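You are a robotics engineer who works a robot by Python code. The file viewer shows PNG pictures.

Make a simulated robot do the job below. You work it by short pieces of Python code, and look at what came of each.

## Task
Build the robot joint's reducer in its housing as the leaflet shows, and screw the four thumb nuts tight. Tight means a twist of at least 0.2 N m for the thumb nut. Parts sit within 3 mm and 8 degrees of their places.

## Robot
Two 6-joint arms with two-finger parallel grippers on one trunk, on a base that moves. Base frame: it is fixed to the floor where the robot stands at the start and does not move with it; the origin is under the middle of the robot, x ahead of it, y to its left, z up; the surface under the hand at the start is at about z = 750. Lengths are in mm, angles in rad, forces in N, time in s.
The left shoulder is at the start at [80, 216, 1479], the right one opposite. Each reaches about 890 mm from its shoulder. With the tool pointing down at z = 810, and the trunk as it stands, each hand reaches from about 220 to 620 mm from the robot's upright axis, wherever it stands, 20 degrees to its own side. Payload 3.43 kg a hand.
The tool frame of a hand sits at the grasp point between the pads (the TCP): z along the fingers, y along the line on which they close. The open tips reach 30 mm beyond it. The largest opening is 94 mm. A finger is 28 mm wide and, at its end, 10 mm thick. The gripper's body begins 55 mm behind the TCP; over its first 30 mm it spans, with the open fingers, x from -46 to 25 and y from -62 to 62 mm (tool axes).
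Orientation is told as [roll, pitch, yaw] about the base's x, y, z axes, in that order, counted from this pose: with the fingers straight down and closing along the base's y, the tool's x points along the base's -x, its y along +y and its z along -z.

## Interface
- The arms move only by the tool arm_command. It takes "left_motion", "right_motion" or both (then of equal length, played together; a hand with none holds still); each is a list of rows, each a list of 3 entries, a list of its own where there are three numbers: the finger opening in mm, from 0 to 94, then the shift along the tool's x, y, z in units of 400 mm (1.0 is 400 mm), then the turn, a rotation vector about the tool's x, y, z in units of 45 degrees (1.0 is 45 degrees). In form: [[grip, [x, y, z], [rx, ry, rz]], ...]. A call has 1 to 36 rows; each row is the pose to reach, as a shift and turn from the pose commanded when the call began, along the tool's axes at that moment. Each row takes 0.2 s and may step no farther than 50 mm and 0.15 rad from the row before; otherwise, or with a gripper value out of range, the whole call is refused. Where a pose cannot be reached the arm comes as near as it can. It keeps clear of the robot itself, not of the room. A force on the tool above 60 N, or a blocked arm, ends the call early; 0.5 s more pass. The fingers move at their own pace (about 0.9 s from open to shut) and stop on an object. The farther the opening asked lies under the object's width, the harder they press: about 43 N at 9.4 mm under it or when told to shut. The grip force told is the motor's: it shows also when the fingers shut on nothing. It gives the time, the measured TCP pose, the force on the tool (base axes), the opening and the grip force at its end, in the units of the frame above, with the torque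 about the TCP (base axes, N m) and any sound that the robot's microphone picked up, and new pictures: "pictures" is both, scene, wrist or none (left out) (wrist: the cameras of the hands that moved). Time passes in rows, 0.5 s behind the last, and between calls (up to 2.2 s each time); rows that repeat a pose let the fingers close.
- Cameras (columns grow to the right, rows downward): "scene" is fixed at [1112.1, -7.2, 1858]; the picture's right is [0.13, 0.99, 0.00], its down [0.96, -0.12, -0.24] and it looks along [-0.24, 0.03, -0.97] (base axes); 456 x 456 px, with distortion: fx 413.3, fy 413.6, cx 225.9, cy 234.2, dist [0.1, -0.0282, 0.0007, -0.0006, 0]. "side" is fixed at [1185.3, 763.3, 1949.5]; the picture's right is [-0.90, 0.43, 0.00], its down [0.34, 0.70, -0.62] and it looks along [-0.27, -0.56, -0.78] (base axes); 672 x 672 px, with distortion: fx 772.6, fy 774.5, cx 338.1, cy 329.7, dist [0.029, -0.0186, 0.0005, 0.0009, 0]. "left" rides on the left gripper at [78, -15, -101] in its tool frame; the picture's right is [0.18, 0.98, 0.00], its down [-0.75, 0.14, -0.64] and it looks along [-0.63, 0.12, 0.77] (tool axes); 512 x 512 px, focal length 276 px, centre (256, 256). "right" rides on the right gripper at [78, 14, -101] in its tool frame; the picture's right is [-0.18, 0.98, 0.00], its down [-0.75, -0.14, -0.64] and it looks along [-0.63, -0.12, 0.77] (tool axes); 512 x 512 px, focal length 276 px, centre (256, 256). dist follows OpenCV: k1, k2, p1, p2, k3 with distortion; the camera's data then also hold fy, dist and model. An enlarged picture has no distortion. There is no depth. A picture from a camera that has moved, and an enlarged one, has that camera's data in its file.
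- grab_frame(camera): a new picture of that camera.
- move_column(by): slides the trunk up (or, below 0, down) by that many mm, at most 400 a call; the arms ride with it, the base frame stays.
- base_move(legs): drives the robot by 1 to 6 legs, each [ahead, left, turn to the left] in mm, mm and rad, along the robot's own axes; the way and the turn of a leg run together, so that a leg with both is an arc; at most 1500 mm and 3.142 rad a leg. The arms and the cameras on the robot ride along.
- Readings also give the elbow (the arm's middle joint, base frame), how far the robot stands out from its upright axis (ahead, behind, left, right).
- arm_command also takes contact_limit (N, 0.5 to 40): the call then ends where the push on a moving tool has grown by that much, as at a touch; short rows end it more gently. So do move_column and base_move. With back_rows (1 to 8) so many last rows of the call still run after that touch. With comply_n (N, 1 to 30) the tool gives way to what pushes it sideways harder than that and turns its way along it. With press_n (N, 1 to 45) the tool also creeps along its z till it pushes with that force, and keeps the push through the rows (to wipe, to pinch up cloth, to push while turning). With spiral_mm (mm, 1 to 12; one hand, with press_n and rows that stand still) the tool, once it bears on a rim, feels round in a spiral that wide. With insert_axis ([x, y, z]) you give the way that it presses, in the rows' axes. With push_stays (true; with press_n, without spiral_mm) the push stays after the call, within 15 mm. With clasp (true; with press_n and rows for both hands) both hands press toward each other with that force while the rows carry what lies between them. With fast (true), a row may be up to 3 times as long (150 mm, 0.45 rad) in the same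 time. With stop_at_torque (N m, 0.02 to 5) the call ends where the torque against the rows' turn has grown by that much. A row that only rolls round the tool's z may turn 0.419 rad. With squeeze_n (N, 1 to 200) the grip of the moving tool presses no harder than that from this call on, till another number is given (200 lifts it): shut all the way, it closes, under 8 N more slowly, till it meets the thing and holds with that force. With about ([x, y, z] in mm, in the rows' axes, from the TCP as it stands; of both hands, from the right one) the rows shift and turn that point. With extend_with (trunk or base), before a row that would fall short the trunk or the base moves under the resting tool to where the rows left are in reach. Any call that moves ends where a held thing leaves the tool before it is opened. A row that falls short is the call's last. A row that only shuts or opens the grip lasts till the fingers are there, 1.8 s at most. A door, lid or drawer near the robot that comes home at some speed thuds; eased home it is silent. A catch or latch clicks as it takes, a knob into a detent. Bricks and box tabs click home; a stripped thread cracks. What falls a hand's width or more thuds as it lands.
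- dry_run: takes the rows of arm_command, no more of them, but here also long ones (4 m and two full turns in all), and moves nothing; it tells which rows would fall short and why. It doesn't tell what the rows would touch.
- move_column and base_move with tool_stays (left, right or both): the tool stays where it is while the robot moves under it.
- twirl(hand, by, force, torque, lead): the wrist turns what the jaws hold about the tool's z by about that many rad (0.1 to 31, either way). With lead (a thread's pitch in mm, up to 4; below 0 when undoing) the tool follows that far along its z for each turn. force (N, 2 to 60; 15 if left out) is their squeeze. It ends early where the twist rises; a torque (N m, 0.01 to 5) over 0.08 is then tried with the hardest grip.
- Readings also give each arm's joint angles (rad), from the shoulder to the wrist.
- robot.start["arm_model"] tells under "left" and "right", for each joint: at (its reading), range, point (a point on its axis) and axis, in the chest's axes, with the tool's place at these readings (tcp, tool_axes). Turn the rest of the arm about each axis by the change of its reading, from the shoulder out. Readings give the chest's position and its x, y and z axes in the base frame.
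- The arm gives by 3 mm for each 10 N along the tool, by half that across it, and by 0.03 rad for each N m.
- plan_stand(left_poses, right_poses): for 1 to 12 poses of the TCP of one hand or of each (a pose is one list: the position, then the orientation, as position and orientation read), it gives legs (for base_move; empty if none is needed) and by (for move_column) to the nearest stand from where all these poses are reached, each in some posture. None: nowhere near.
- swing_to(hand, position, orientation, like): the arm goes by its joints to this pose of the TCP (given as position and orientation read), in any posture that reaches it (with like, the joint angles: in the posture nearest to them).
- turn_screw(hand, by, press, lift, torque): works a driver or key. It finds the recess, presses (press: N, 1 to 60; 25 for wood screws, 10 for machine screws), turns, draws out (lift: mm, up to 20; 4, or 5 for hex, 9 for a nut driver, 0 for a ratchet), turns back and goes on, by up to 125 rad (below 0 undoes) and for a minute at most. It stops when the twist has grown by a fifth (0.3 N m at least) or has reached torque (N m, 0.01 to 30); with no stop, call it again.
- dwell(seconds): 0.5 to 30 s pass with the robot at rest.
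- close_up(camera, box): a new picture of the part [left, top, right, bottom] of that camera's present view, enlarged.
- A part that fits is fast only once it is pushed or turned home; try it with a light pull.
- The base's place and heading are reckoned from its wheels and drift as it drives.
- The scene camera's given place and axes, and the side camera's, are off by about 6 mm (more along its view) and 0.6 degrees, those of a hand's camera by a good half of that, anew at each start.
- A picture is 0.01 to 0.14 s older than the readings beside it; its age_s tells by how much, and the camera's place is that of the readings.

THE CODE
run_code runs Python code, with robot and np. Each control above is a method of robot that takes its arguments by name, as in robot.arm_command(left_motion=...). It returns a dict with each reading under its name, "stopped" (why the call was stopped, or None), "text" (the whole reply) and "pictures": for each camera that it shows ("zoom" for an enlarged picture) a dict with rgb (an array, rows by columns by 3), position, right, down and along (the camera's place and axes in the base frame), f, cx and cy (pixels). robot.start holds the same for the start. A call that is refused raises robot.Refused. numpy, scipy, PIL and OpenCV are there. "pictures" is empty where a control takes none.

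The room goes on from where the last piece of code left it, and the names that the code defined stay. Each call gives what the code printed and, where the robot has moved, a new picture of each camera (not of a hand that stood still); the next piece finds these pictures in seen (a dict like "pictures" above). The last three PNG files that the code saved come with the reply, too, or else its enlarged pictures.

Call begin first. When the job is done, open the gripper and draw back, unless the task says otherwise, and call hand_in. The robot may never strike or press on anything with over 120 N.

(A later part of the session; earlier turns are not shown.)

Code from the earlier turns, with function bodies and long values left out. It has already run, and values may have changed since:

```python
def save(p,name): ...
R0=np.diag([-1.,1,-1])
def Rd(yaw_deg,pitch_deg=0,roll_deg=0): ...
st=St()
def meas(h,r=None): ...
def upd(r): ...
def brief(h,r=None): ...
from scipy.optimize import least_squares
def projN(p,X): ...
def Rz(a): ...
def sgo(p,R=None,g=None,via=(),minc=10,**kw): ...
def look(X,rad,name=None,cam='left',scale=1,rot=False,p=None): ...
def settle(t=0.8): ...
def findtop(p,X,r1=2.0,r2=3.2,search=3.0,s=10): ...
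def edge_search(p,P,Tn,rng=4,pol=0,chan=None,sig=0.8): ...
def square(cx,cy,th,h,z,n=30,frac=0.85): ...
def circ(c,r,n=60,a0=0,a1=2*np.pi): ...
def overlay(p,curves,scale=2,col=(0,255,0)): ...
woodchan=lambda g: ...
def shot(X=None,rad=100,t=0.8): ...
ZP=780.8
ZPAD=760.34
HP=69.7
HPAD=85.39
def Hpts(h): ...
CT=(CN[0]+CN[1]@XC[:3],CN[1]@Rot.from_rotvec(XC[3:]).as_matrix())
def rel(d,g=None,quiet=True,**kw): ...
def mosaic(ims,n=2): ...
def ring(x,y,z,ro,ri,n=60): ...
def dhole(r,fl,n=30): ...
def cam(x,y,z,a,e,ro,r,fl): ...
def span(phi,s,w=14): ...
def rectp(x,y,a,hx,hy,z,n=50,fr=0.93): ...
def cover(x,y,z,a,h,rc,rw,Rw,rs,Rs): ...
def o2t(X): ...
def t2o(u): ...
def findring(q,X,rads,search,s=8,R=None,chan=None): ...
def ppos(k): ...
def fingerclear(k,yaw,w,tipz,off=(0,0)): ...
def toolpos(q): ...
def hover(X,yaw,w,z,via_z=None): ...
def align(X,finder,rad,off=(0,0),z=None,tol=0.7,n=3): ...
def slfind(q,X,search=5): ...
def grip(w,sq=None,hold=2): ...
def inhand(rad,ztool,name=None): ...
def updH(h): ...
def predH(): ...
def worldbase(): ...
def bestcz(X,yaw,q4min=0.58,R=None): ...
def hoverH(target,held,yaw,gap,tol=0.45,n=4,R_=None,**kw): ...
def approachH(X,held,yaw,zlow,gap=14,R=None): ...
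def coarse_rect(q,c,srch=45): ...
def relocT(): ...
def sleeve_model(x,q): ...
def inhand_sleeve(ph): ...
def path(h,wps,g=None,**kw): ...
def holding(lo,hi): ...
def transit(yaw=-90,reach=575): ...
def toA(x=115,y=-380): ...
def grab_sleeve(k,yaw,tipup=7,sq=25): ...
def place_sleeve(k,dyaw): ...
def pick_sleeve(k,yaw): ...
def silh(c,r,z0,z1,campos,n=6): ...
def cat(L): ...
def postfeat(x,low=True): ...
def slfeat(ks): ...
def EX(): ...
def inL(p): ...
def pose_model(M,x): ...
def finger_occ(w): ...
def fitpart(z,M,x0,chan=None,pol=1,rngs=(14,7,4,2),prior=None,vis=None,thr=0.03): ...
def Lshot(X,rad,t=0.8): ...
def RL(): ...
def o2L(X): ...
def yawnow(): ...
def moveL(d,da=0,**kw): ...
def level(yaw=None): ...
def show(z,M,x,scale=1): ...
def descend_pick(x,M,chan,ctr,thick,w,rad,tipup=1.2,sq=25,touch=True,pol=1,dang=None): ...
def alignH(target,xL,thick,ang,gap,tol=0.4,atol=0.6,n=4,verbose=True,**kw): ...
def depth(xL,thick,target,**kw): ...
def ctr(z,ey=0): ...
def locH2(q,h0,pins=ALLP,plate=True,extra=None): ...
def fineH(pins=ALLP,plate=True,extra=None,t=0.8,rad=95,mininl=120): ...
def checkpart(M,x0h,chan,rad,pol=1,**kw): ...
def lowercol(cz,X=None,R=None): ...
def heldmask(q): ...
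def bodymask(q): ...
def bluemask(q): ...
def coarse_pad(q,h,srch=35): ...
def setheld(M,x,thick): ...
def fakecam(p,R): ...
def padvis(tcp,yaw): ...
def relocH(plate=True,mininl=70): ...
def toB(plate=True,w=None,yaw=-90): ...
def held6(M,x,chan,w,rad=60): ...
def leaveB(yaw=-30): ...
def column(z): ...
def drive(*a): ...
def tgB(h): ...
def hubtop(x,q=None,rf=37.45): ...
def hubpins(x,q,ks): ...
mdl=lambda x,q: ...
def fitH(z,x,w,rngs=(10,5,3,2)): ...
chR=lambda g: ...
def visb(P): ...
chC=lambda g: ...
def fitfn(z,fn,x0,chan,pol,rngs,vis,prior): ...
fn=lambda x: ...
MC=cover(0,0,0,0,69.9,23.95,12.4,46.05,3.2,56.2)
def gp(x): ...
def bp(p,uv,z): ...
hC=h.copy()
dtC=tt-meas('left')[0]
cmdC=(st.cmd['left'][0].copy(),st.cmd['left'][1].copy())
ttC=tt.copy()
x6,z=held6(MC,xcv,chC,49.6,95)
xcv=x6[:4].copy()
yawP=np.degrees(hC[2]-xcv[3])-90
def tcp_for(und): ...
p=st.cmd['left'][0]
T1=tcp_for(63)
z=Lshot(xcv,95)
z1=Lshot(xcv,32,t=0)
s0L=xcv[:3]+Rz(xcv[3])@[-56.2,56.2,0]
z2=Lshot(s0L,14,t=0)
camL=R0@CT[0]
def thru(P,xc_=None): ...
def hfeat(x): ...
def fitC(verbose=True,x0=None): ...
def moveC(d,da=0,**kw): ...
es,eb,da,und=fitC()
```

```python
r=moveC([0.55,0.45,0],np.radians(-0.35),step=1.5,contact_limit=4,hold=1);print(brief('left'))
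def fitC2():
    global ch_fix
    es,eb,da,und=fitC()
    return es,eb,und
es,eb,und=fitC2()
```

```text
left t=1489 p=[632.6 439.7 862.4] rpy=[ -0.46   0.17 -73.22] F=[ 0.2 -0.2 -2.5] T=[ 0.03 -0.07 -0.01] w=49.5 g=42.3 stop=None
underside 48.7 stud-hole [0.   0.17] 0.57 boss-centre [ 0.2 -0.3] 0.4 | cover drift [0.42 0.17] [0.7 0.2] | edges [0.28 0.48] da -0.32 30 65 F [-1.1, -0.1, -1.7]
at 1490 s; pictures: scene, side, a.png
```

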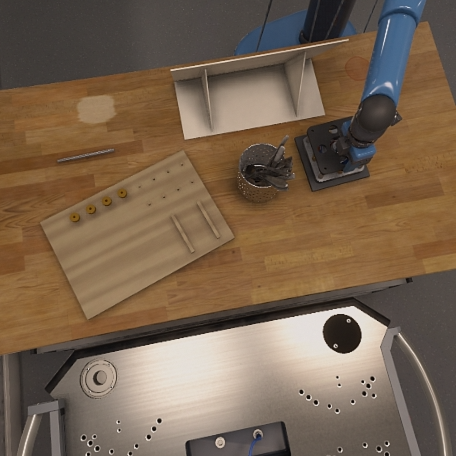

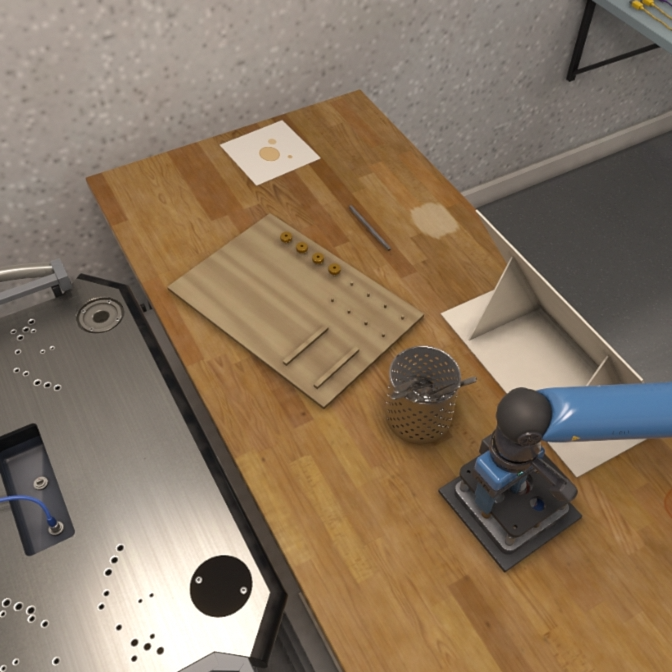

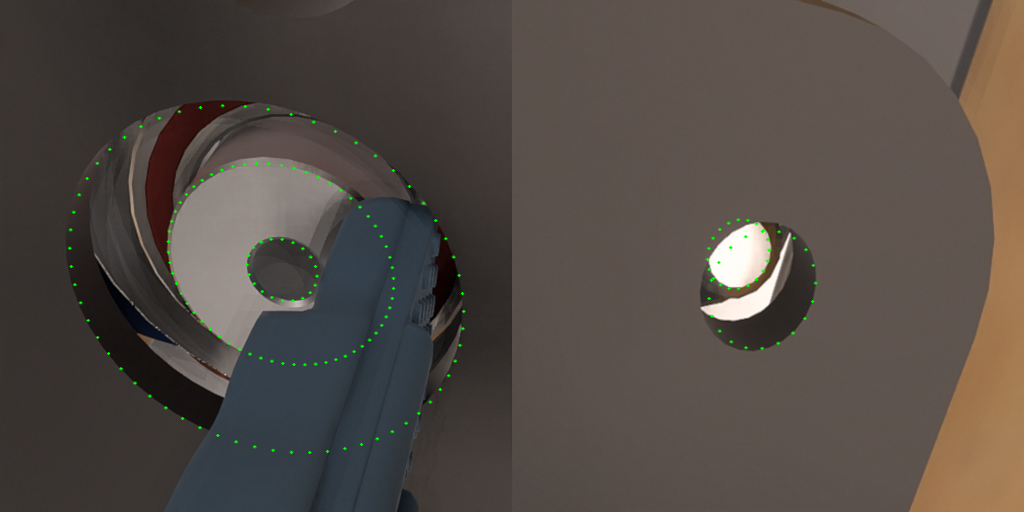

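```python
r=rel([0,0,-9],step=0.5,contact_limit=4);print(brief('left'))
es,eb,und=fitC2()
x6,z=held6(MC,xcv,chC,49.5,95)
zz=look((667.5,360,820),110,cam='side',name='b.png',scale=1.5)
```

```text
left t=1492 p=[631.3 438.  859.9] rpy=[ -0.46   0.17 -73.22] F=[ 0.1  0.4 -1.3] T=[ 0.08 -0.05 -0.02] w=49.5 g=42.4 stop=stopped in row 11 (left hand): the force on the tool changed by as much as was asked; the commanded pose now lies on the row's line, as far along as the tool got err=0.0
left t=1492 p=[631.3 438.  859.9] rpy=[ -0.46   0.17 -73.22] F=[ 0.1  0.4 -1.3] T=[ 0.08 -0.05 -0.02] w=49.5 g=42.4 stop=stopped in row 11 (left hand): the force on the tool changed by as much as was asked; the commanded pose now lies on the row's line, as far along as the tool got
underside 46.4 stud-hole [-1.33 -0.42] 0.41 boss-centre [-0.7 -0.7] 0.39 | cover drift [0.58 0.08] [0.5 0.1] | edges [-0.95 -0.06] da -0.46 30 63 F [-1.1, 1.3, -0.9]
  held [  0.79 -44.8  -25.31] [-1.31 -0.12 -0.19] {'inl': 128, 'n': 149, 'rms': 0.35}
at 1493 s; pictures: scene, side, a.png, b.png
```

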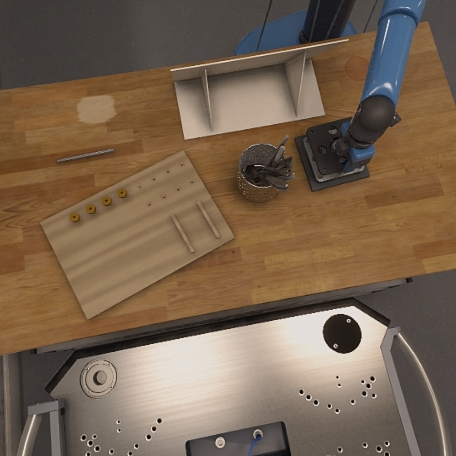

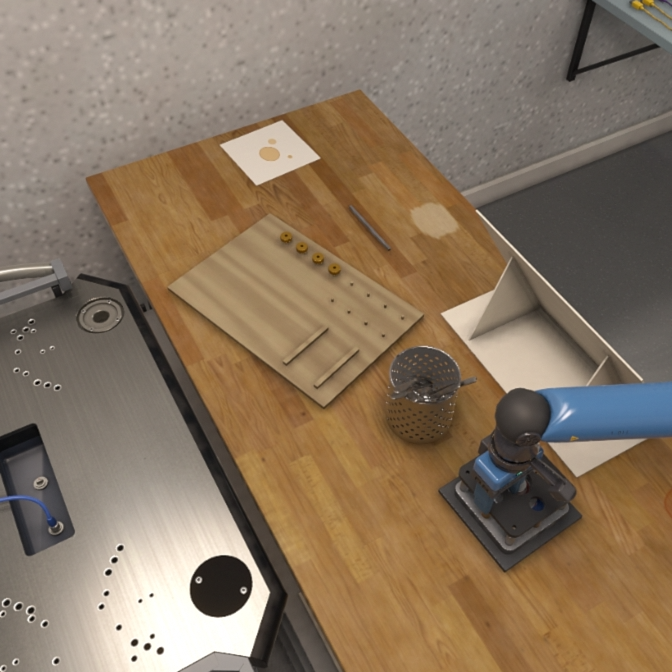

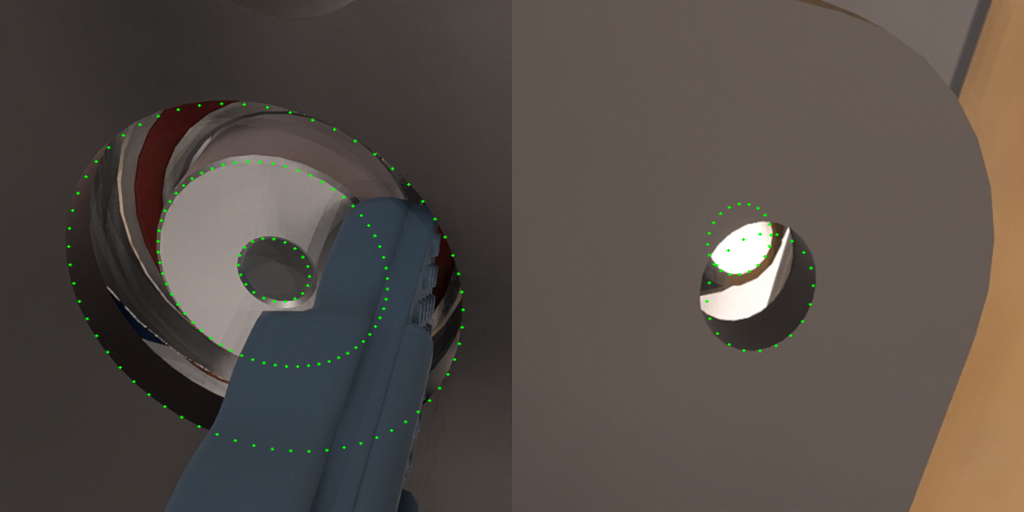

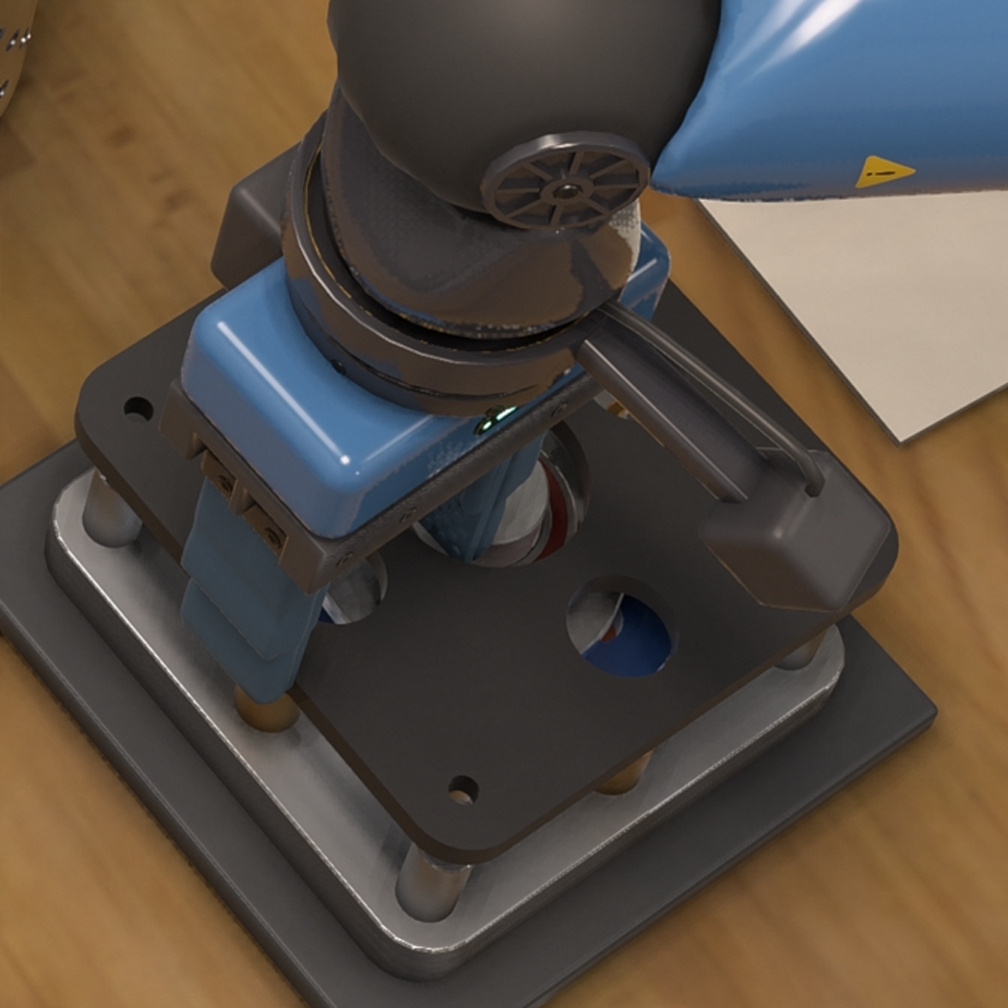

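```python
def levelC():
    # command an exactly level tool at the present yaw
    p,R=st.cmd['left'];st.cmd['left']=st.cmd['left'];return R
for i in range(5):
    d=np.r_[(es+eb)/2,0]
    dang=-np.mean(es-eb)/56.2*0.5
    r=moveC([d[0]*0.8,d[1]*0.8,47.2-und],dang,step=1.0,contact_limit=5,hold=1);print(brief('left'))
    es,eb,und=fitC2()
    if np.linalg.norm((es+eb)/2)<0.45 and np.linalg.norm(es-eb)<0.7: break
r=rel([0,0,-6],step=0.5,contact_limit=6);print(brief('left'))
es,eb,und=fitC2()
```

```text
left t=1494 p=[631.8 438.9 862. ] rpy=[ -0.29   0.17 -73.22] F=[ 0.3 -0.5 -1.3] T=[ 0.03 -0.07  0.02] w=49.5 g=42.0 stop=None
underside 48.5 stud-hole [-0.67  0.08] 0.46 boss-centre [ 0.5 -0.9] 0.37 | cover drift [0.5  0.08] [0.5 0.1] | edges [-0.54 -0.49] da -0.40 30 65 F [0.3, 0.5, -1.6]
left t=1496 p=[632.  439.2 860.4] rpy=[ -0.29   0.06 -73.22] F=[1.5 0.3 1.4] T=[-0.01 -0.05  0.  ] w=49.5 g=42.3 stop=None
underside 46.7 stud-hole [-0.58  0.5 ] 0.66 boss-centre [ 0.1 -0.2] 0.36 | cover drift [0.5  0.08] [0.5 0.1] | edges [-0.39  0.5 ] da -0.30 30 64 F [2.1, -0.3, 2.3]
left t=1497 p=[631.9 439.2 860.4] rpy=[ -0.29   0.11 -73.11] F=[1.9 0.6 2.1] T=[-0.02 -0.04  0.01] w=49.5 g=42.5 stop=None
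underside 46.7 stud-hole [-0.58  0.83] 0.71 boss-centre [ 0.1 -0.2] 0.37 | cover drift [ 0.58 -0.08] [0.5 0.1] | edges [-0.34  0.61] da -0.26 30 64 F [1.5, -0.2, 2.8]
left t=1498 p=[632.  438.8 859.5] rpy=[ -0.4    0.11 -73.17] F=[ 0.3  0.2 -1.1] T=[-0.06 -0.14  0.03] w=49.5 g=42.5 stop=None
underside 45.7 stud-hole [ 0.17 -0.08] 0.71 boss-centre [-0.4 -0.7] 0.33 | cover drift [0.42 0.08] [1.  0.4] | edges [0.56 0.61] da -0.36 30 65 F [-0.6, 0.6, -1.8]
left t=1500 p=[631.2 438.3 861.9] rpy=[ -0.34   0.17 -73.22] F=[ 0.8  0.6 -2.5] T=[ 0.01 -0.08  0.  ] w=49.5 g=41.8 stop=None
underside 48.1 stud-hole [0.33 0.5 ] 0.72 boss-centre [ 0.8 -0.2] 0.39 | cover drift [0.42 0.08] [0.5 0.1] | edges [0.63 0.57] da -0.35 30 65 F [-0.8, -0.2, -2.0]
left t=1504 p=[632.1 438.5 859.1] rpy=[ -0.34   0.17 -73.22] F=[ 0.5 -0.7 -0.9] T=[ 0.   -0.06 -0.01] w=49.5 g=42.2 stop=stopped in row 12 (left hand): the force on the tool changed by as much as was asked; the commanded pose now lies on the row's line, as far along as the tool got err=0.0
left t=1504 p=[632.1 438.5 859.1] rpy=[ -0.34   0.17 -73.22] F=[ 0.5 -0.7 -0.9] T=[ 0.   -0.06 -0.01] w=49.5 g=42.2 stop=stopped in row 12 (left hand): the force on the tool changed by as much as was asked; the commanded pose now lies on the row's line, as far along as the tool got
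underside 45.5 stud-hole [0.75 1.17] 0.82 boss-centre [-0.2 -0.3] 0.32 | cover drift [ 0.  -0.5] [1.  0.4] | edges [0.6  1.24] da -0.48 30 65 F [1.0, 0.0, -1.8]
at 1504 s; pictures: scene, side, a.png
```

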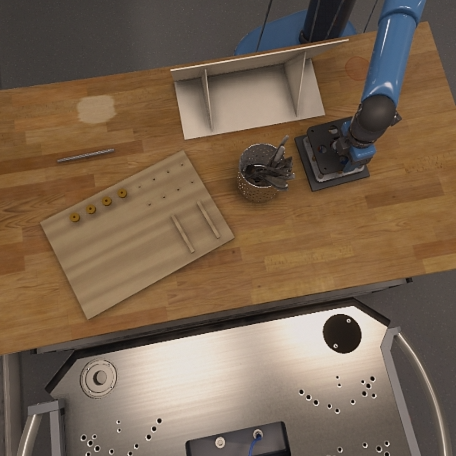

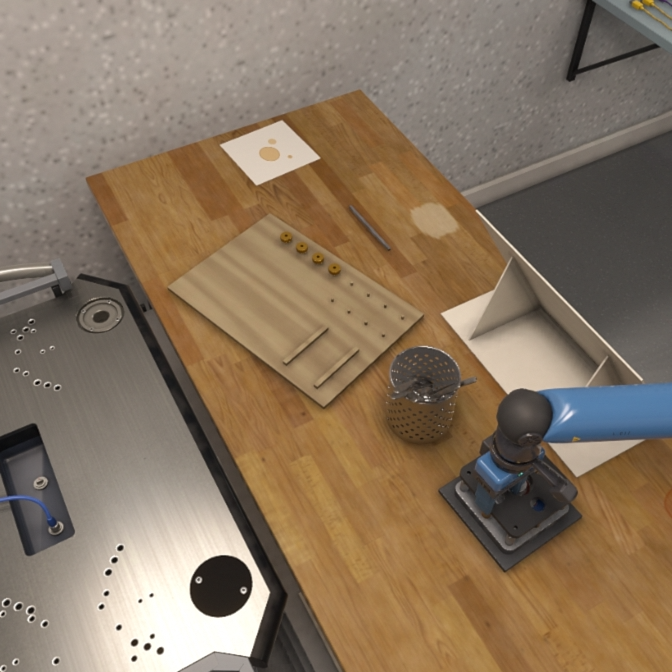

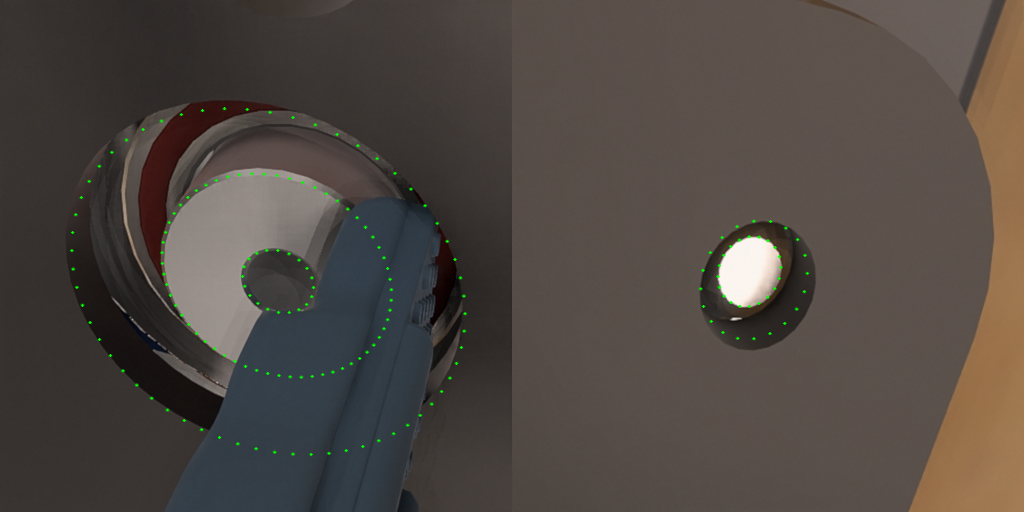

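```python
def wrenchL(t=1.5):
    r=upd(robot.dwell(seconds=t));Fs=[np.array(r['left_contact_force'])];Ts=[np.array(r[TK])]
    for i in range(5):
        r=upd(robot.dwell(seconds=0.5));Ts.append(np.array(r[TK]));Fs.append(np.array(r['left_contact_force']))
    Q=Rz(-yawnow());return Q@np.mean(Fs,0),Q@np.mean(Ts,0)
TK=[k for k in st.r if 'torque' in k and k.startswith('left')][0];print(TK)
Fa,Ta=wrenchL();print(Fa,Ta)
r=moveC([0.3,0.3,-2.4],0,step=0.6,contact_limit=14,hold=2);print(brief('left'))
Fb,Tb=wrenchL();print(Fb,Tb)
W=np.array([0,0,-1.75]);TW=np.cross([0.0005,-0.0447,0],W)
F=Fb-W;T=Tb-TW;print('net',F,T)
# contact point at z=-30
print('contact xy',np.array([(-T[1]+(-0.030)*F[0])/F[2],(T[0]+(-0.030)*F[1])/F[2]])*1000)
es,eb,und=fitC2()
```

```text
left_wrist_torque
[ 0.18  0.68 -1.3 ] [ 0.08 -0.02  0.02]
left t=1510 p=[632.  438.6 859.1] rpy=[ -0.29  -0.06 -73.57] F=[-0.2  0.5  2.4] T=[-0.01  0.05 -0.01] w=49.5 g=42.0 stop=None
[-0.12  0.05  2.3 ] [-0.08 -0.02 -0.01]
net [-0.12  0.05  4.05] [-0.16 -0.02 -0.01]
contact xy [  5.83 -38.69]
underside 45.4 stud-hole [ 0.08 -0.17] 0.71 boss-centre [ 0.2 -0.6] 0.34 | cover drift [0.42 0.08] [0.8 0.3] | edges [0.63 1.1 ] da -0.13 30 64 F [-0.3, -0.6, 2.1]
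at 1515 s; pictures: scene, side, a.png
```

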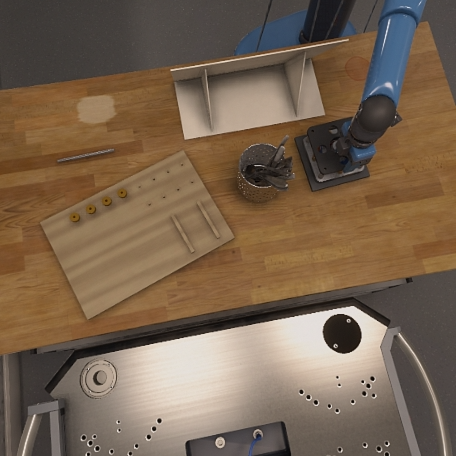

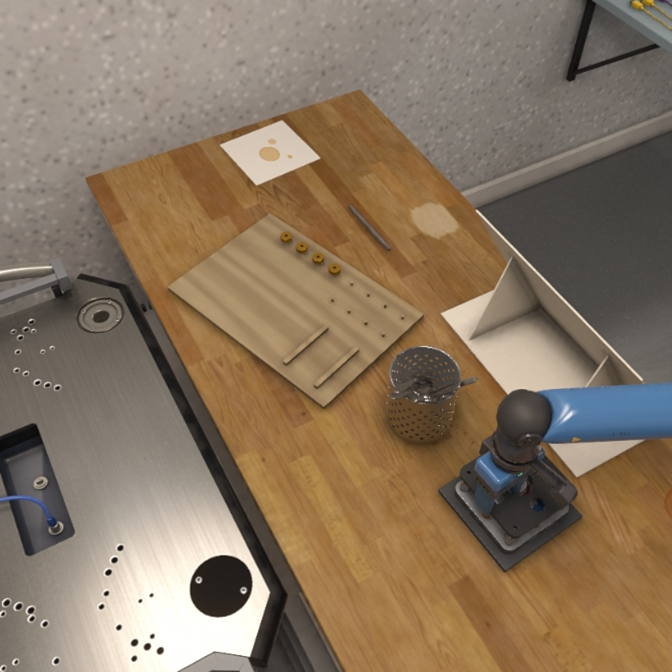

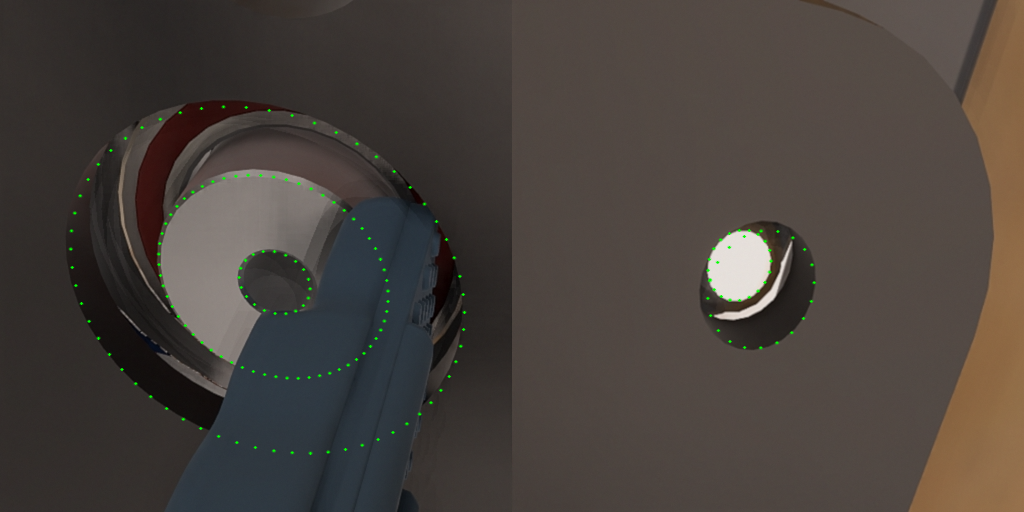

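```python
r=grip(56,hold=6);print(brief('left'));print(r['text'])
st.heldP=None
rel([0,0,8],step=2,hold=1)
zz=look((667.5,360,820),110,cam='side',name='b.png',scale=1.5)
xs=xcv-[0,0,18+7,0]
z=Lshot(xs,95);x6,inf=fitpart(z,MC,np.r_[xs,0,0],chC,rngs=(14,7,3,2),vis=finger_occ(56),prior=[20,20,10,.3,.2,.2]);print(x6[:3],np.degrees(x6[3:]),inf,'top above plate',x6[2]+meas('left')[0][2]+dtC[2]-ZP-hC[3])
save(show(z,MC,x6,2),'a.png')
```

```text
left t=1518 p=[632.4 438.5 859.1] rpy=[ -0.23   0.   -73.57] F=[0.8 0.5 2.2] T=[-0.01  0.03  0.  ] w=56.5 g=0.0 stop=None
time: 1518.2
left_position: [632.4, 438.5, 859.1]
left_orientation: [-0.004, 0.0, -1.284]
left_contact_force: [0.8, 0.5, 2.2]
left_mean force: [-0.17, 0.26, 1.05]
left_wrist_torque: [-0.01, 0.03, 0.0]
left_width: 56.5
left_grasp_force: 0.0
left_joint angles: [0.389, 0.538, 0.0, 1.009, 0.002, -1.552, -1.021]
left_elbow: [331.5, 519.8, 1109.6]
right_position: [69.8, 73.9, 1482.5]
right_orientation: [-3.141, 0.026, 2.486]
right_contact_force: [-0.1, 1.0, 0.4]
right_mean force: [0.04, 0.0, -0.07]
right_wrist_torque: [-0.02, 0.02, 0.03]
right_width: 93.9
right_grasp_force: 0.1
right_joint angles: [0.0, 0.056, 0.0, 2.463, -0.003, 0.649, 0.0]
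right_elbow: [-96.7, 199.3, 1043.3]
left joints allow a turn about the tool's z of: [1.92, -4.014]
trunk travel left (down, up): [-733.0, 107.0]
robot x, y, heading: [-79.8, 457.0, -0.654]
stands out: [624.0, 397.0, 472.0, 349.0]
chest position: [-77.5, 454.7, 1401.5]
chest axes: [[0.7951, -0.6065, 0.0002], [0.6065, 0.7951, 0.0002], [-0.0002, 0.0, 1.0]]
[ -0.3  -45.83 -46.93] [-0.63  1.55  0.45] {'inl': 113, 'n': 134, 'rms': 0.25} top above plate 37.175490589642536
at 1520 s; pictures: scene, left, side, b.png, a.png
```

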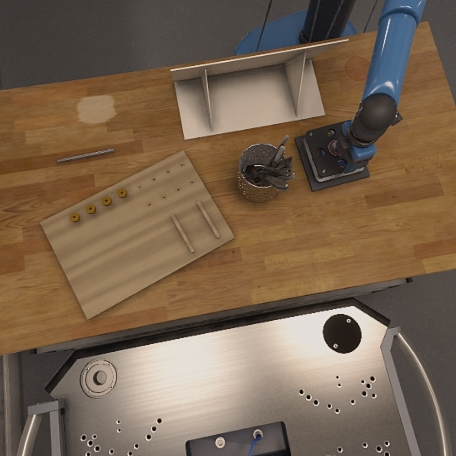

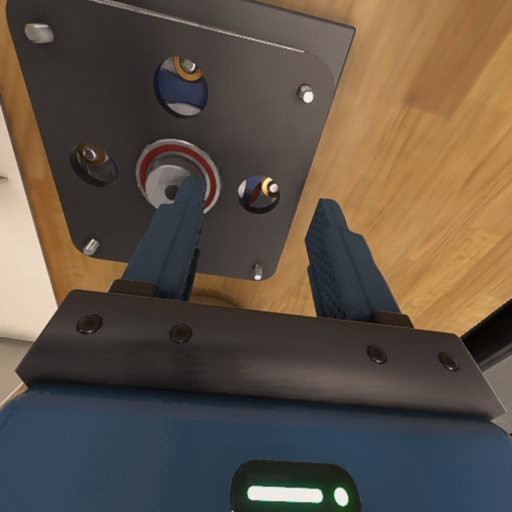

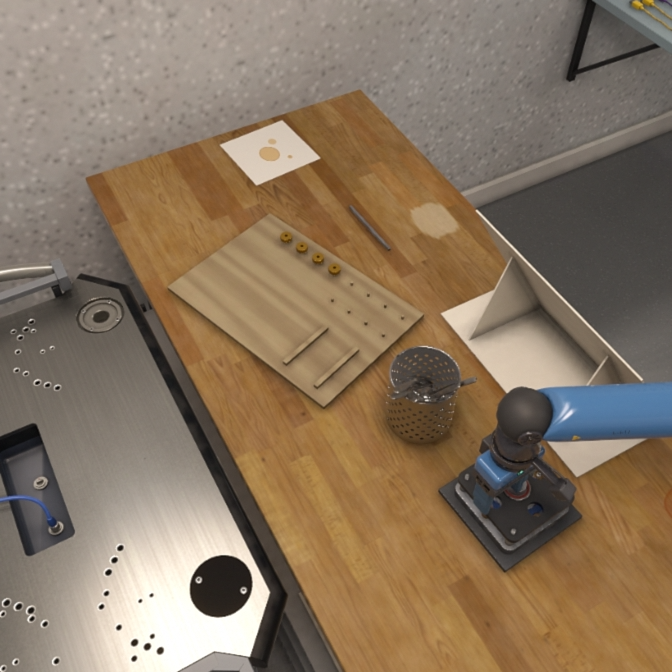

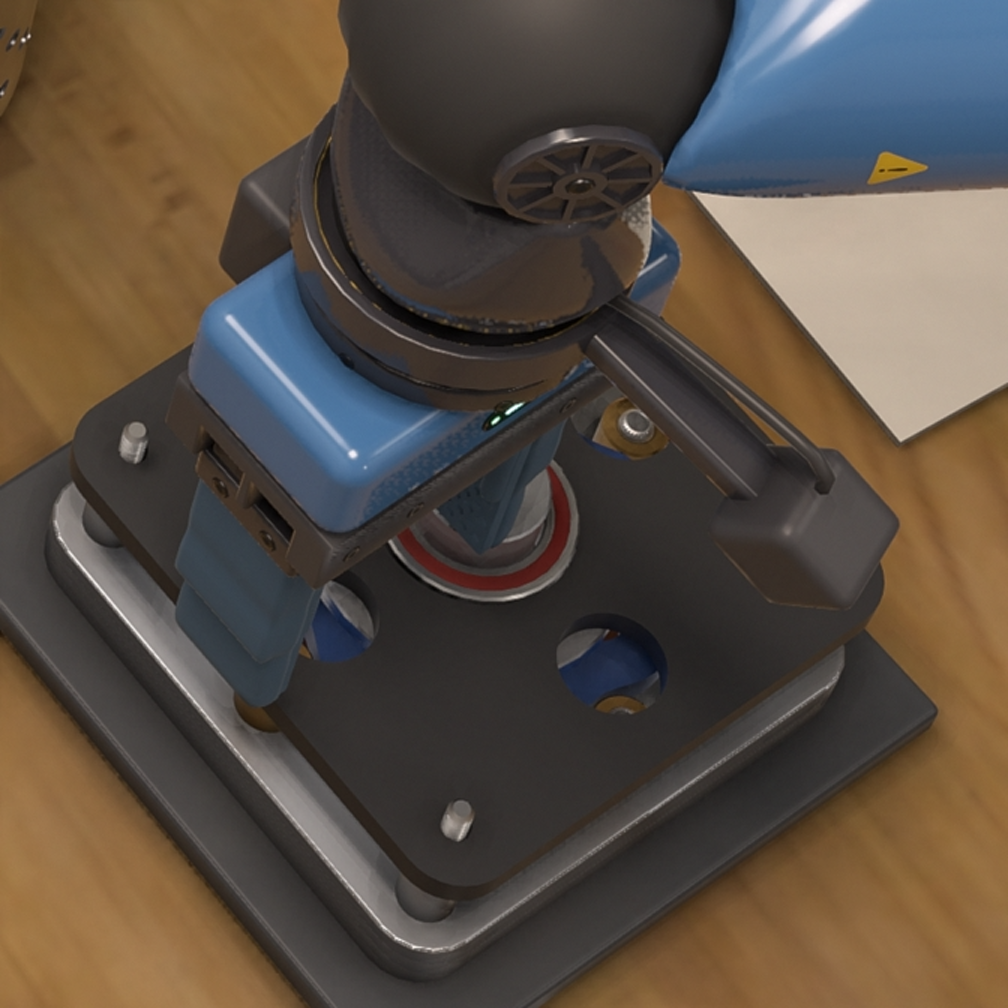

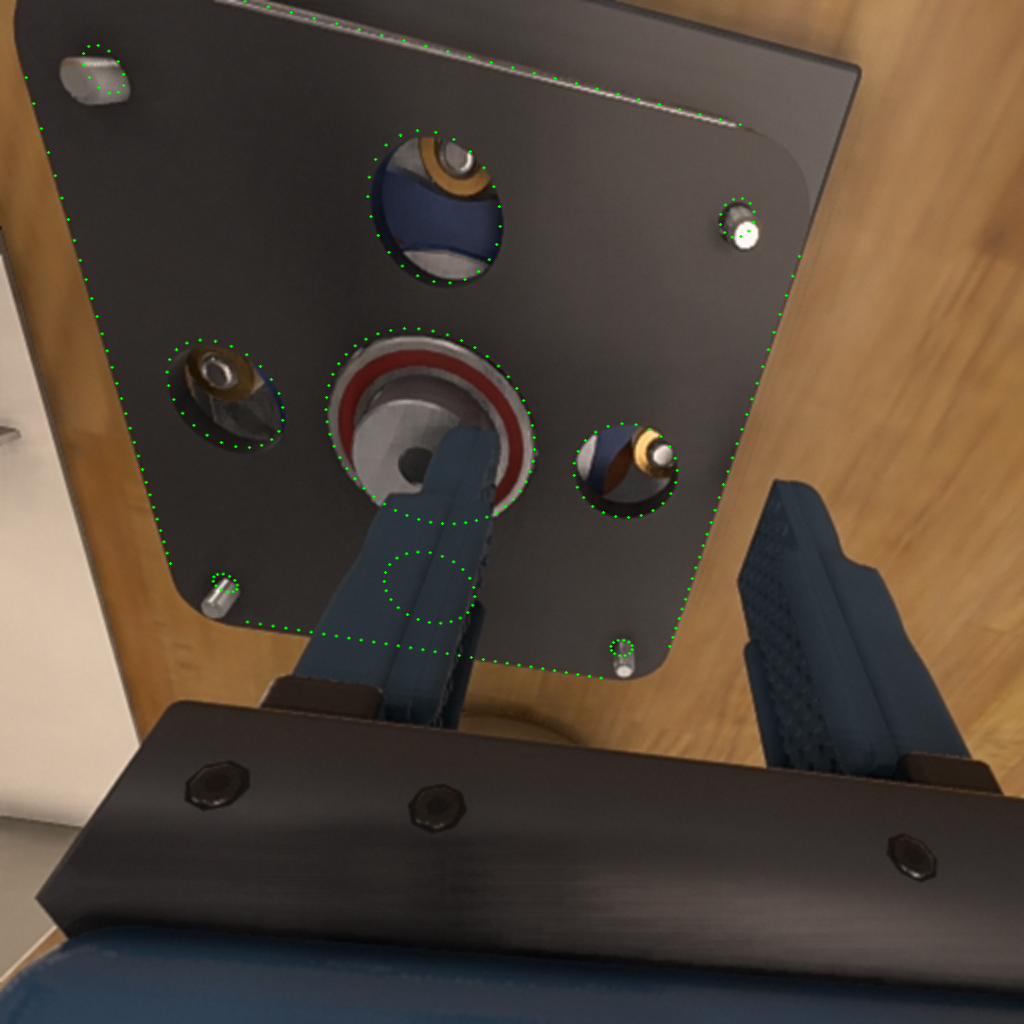

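```python
rel([0,0,20],step=5)
grip(80,hold=3)
sgo((hC[0],hC[1],880),Rd(np.degrees(hC[2])-90),quiet=True,hold=1)
q=shot((hC[0],hC[1],805),105)
def featH(x,which,zc=35):
    o=np.r_[x[:2],ZP+x[3]];R=Rz(x[2])
    if which=='pad': return square(x[0],x[1],x[2],HPAD,ZPAD+x[3],40,0.9)
    if which=='red': return ring(o[0],o[1],o[2]+37.2,21.18,17.77)
    if which=='boss': return circ(o+[0,0,49.1],14.5,40)
    if which=='win': return cat([circ(o+R@Rz(k*np.pi/2)@[46.05,0,0]+[0,0,zc],12.4,24) for k in range(4)])
    if which=='edge': return square(x[0],x[1],x[2],69.9,o[2]+zc,40,0.72)
h=np.r_[hC[:3],hC[3]]
save(overlay(q,[featH(h,w)[0] for w in ('pad','red','boss','win','edge')]+[circ(Hpts(h)['s%d'%i]+[0,0,h[3]],2.0,12)[0] for i in range(4)],2),'a.png')
```

```text
at 1525 s; pictures: scene, left, side, a.png
```

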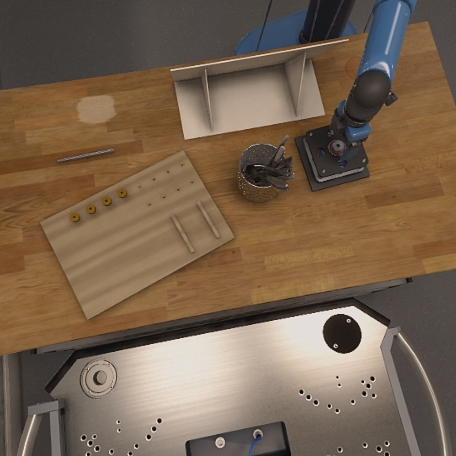

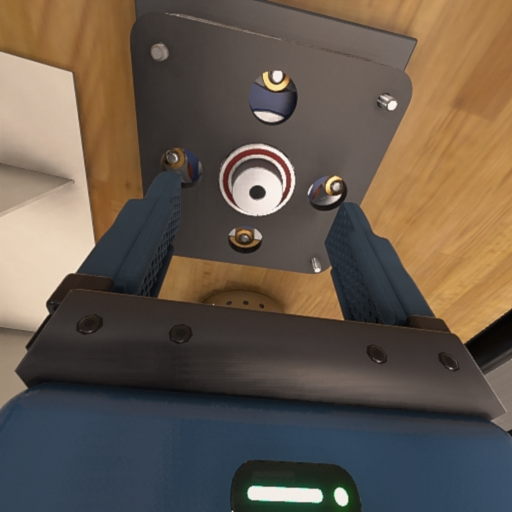

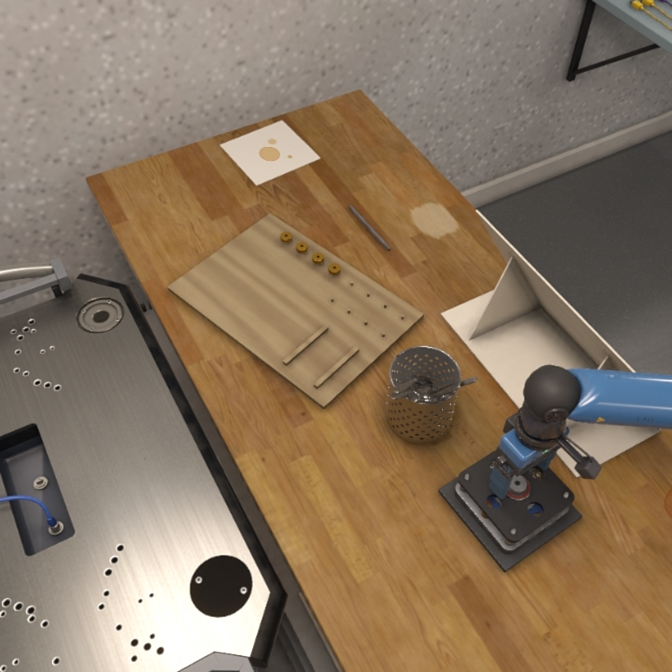

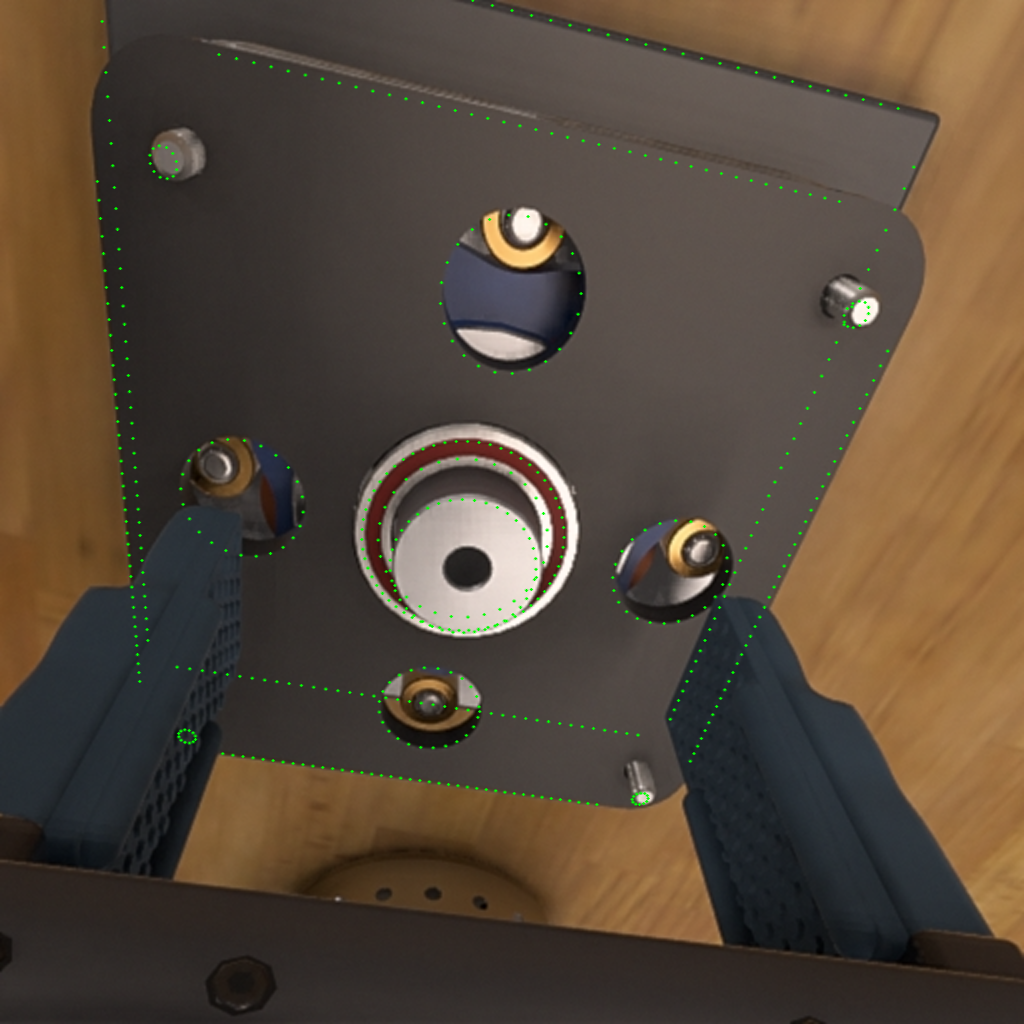

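```python
NUTS={}   # stud name -> nut top above plate
def coverhide(q,P,x,zc=35):
    c=np.array(q['position']);hid=np.zeros(len(P),bool)
    for zz in (zc,zc-8):
        t=(ZP+x[3]+zz-P[:,2])/(c[2]-P[:,2]);X=P+(c-P)*t[:,None];U=np.abs((X[:,:2]-x[:2])@Rz(x[2])[:2,:2])
        hid|=(t>1e-3)&(U.max(1)<72.5)
    return hid
def cylhide(q,P,c0,r,z0,z1):
    c=np.array(q['position']);hid=np.zeros(len(P),bool)
    for zz in np.linspace(z0,z1,5):
        t=(zz-P[:,2])/(c[2]-P[:,2]);X=P+(c-P)*t[:,None];hid|=(t>2e-3)&(np.hypot(X[:,0]-c0[0],X[:,1]-c0[1])<r)
    return hid
def locH3(q,h0,rngs=(7,4,2,2),free=False):
    bm=bluemask(q)
    fs=[('pad',0,woodchan,0.04,0.5),('red',1,chR,0.05,1),('boss',-1 if False else 0,None,0.06,0.7),('win',0,None,0.06,0.7),('edge',0,woodchan,0.05,1)]
    def run(x,rngs,usepins):
        for rng in rngs:
            ob=[];m=Hpts(x)
            for nm,pol,ch,thr,wt in fs:
                P,T=featH(x,nm);e_,n,w=edge_search(q,P,T,rng,pol,ch);a=np.clip(projN(q,P).round().astype(int),0,511)
                k=(w>thr)&~bm[a[:,1],a[:,0]]
                if nm=='pad': k&=~coverhide(q,P,x)
                if nm in('red','win','edge'): k&=~cylhide(q,P,x[:2],15.7,ZP+x[3]+38,ZP+x[3]+49)
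                for s,zt in NUTS.items(): k&=~cylhide(q,P,m[s],15,ZP+x[3]+36,ZP+x[3]+zt)
                ob.append((nm,e_,n,k,wt))
            pt={}
            if usepins:
                for s in ('s0','s1','s2','s3'):
                    if s in NUTS: continue
                    X=m[s]+[0,0,x[3]];a=np.clip(projN(q,X).round().astype(int),0,511)
                    if bm[a[1],a[0]]: continue
                    f=findtop(q,X,2.1,2.8,search=1.2)
                    if f and f[1]>0.6: pt[s]=projN(q,f[0])
            def f(x):
                o=[((projN(q,featH(x,nm)[0])-e_)*n).sum(1)[k]*wt for nm,e_,n,k,wt in ob];m=Hpts(x)
                for s,v in pt.items(): o+=[projN(q,m[s]+[0,0,x[3]])-v]*4
                return np.concatenate(o+[[(x[3]-0.7)/3*0.3]]*3)
            s_=least_squares(f,x,loss='cauchy',f_scale=max(0.5,rng/4),x_scale=[1,1,.01,1]);x=s_.x
        inl=np.abs(s_.fun)<0.8
        return x,dict(inl=int(inl.sum()),n=len(inl),rms=round(float(np.sqrt(np.mean(s_.fun[inl]**2))),2),pins=len(pt))
    c=[run(np.r_[np.array(h0[:3])+[dx,dy,0],dz],rngs[:3],False) for dx,dy,dz in [(0,0,1),(2,0,2),(-2,0,2),(0,2,-1),(0,-2,-1)]]
    x=max(c,key=lambda a:a[1]['inl'])[0]
    return run(x,(3,2),True)
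h,inf=locH3(q,hC);print(h,np.degrees(h[2]),inf)
# cover pose with tilt from windows and outer edges
bm=bluemask(q)
def visq(P):
    a=np.clip(projN(q,P).round().astype(int),0,511);return ~bm[a[:,1],a[:,0]]
MW=cat([circ(Rz(k*np.pi/2)@[46.05,0,0],12.4,30) for k in range(4)]+[square(0,0,0,69.9,0,40,0.72)])
x6,inf=fitpart(q,MW,np.r_[h[:2],ZP+h[3]+35,h[2],0,0],None,0,rngs=(3,2,2),vis=visq,prior=[20,20,10,.3,.2,.2]);print(x6[:2]-h[:2],x6[2]-ZP-h[3],np.degrees(x6[3]-h[2]),np.degrees(x6[4:]),inf)
save(overlay(q,[featH(h,w)[0] for w in ('pad','red','boss','win','edge')]+[circ(Hpts(h)['s%d'%i]+[0,0,h[3]],2.0,12)[0] for i in range(4)],2),'a.png')
st.H=h[:3].copy()
leaveB(-30)
zz=look((667.5,360,800),100,cam='scene',name='b.png',scale=1.5)
```

```text
[590.6  425.6    0.28   0.71] 15.89752441527549 {'inl': 231, 'n': 290, 'rms': 0.35, 'pins': 3}
[-0.22  0.32] 35.854466799289156 0.11318104740549453 [0.1  0.02] {'inl': 192, 'n': 199, 'rms': 0.24}
at 1527 s; pictures: scene, left, side, a.png, b.png
```

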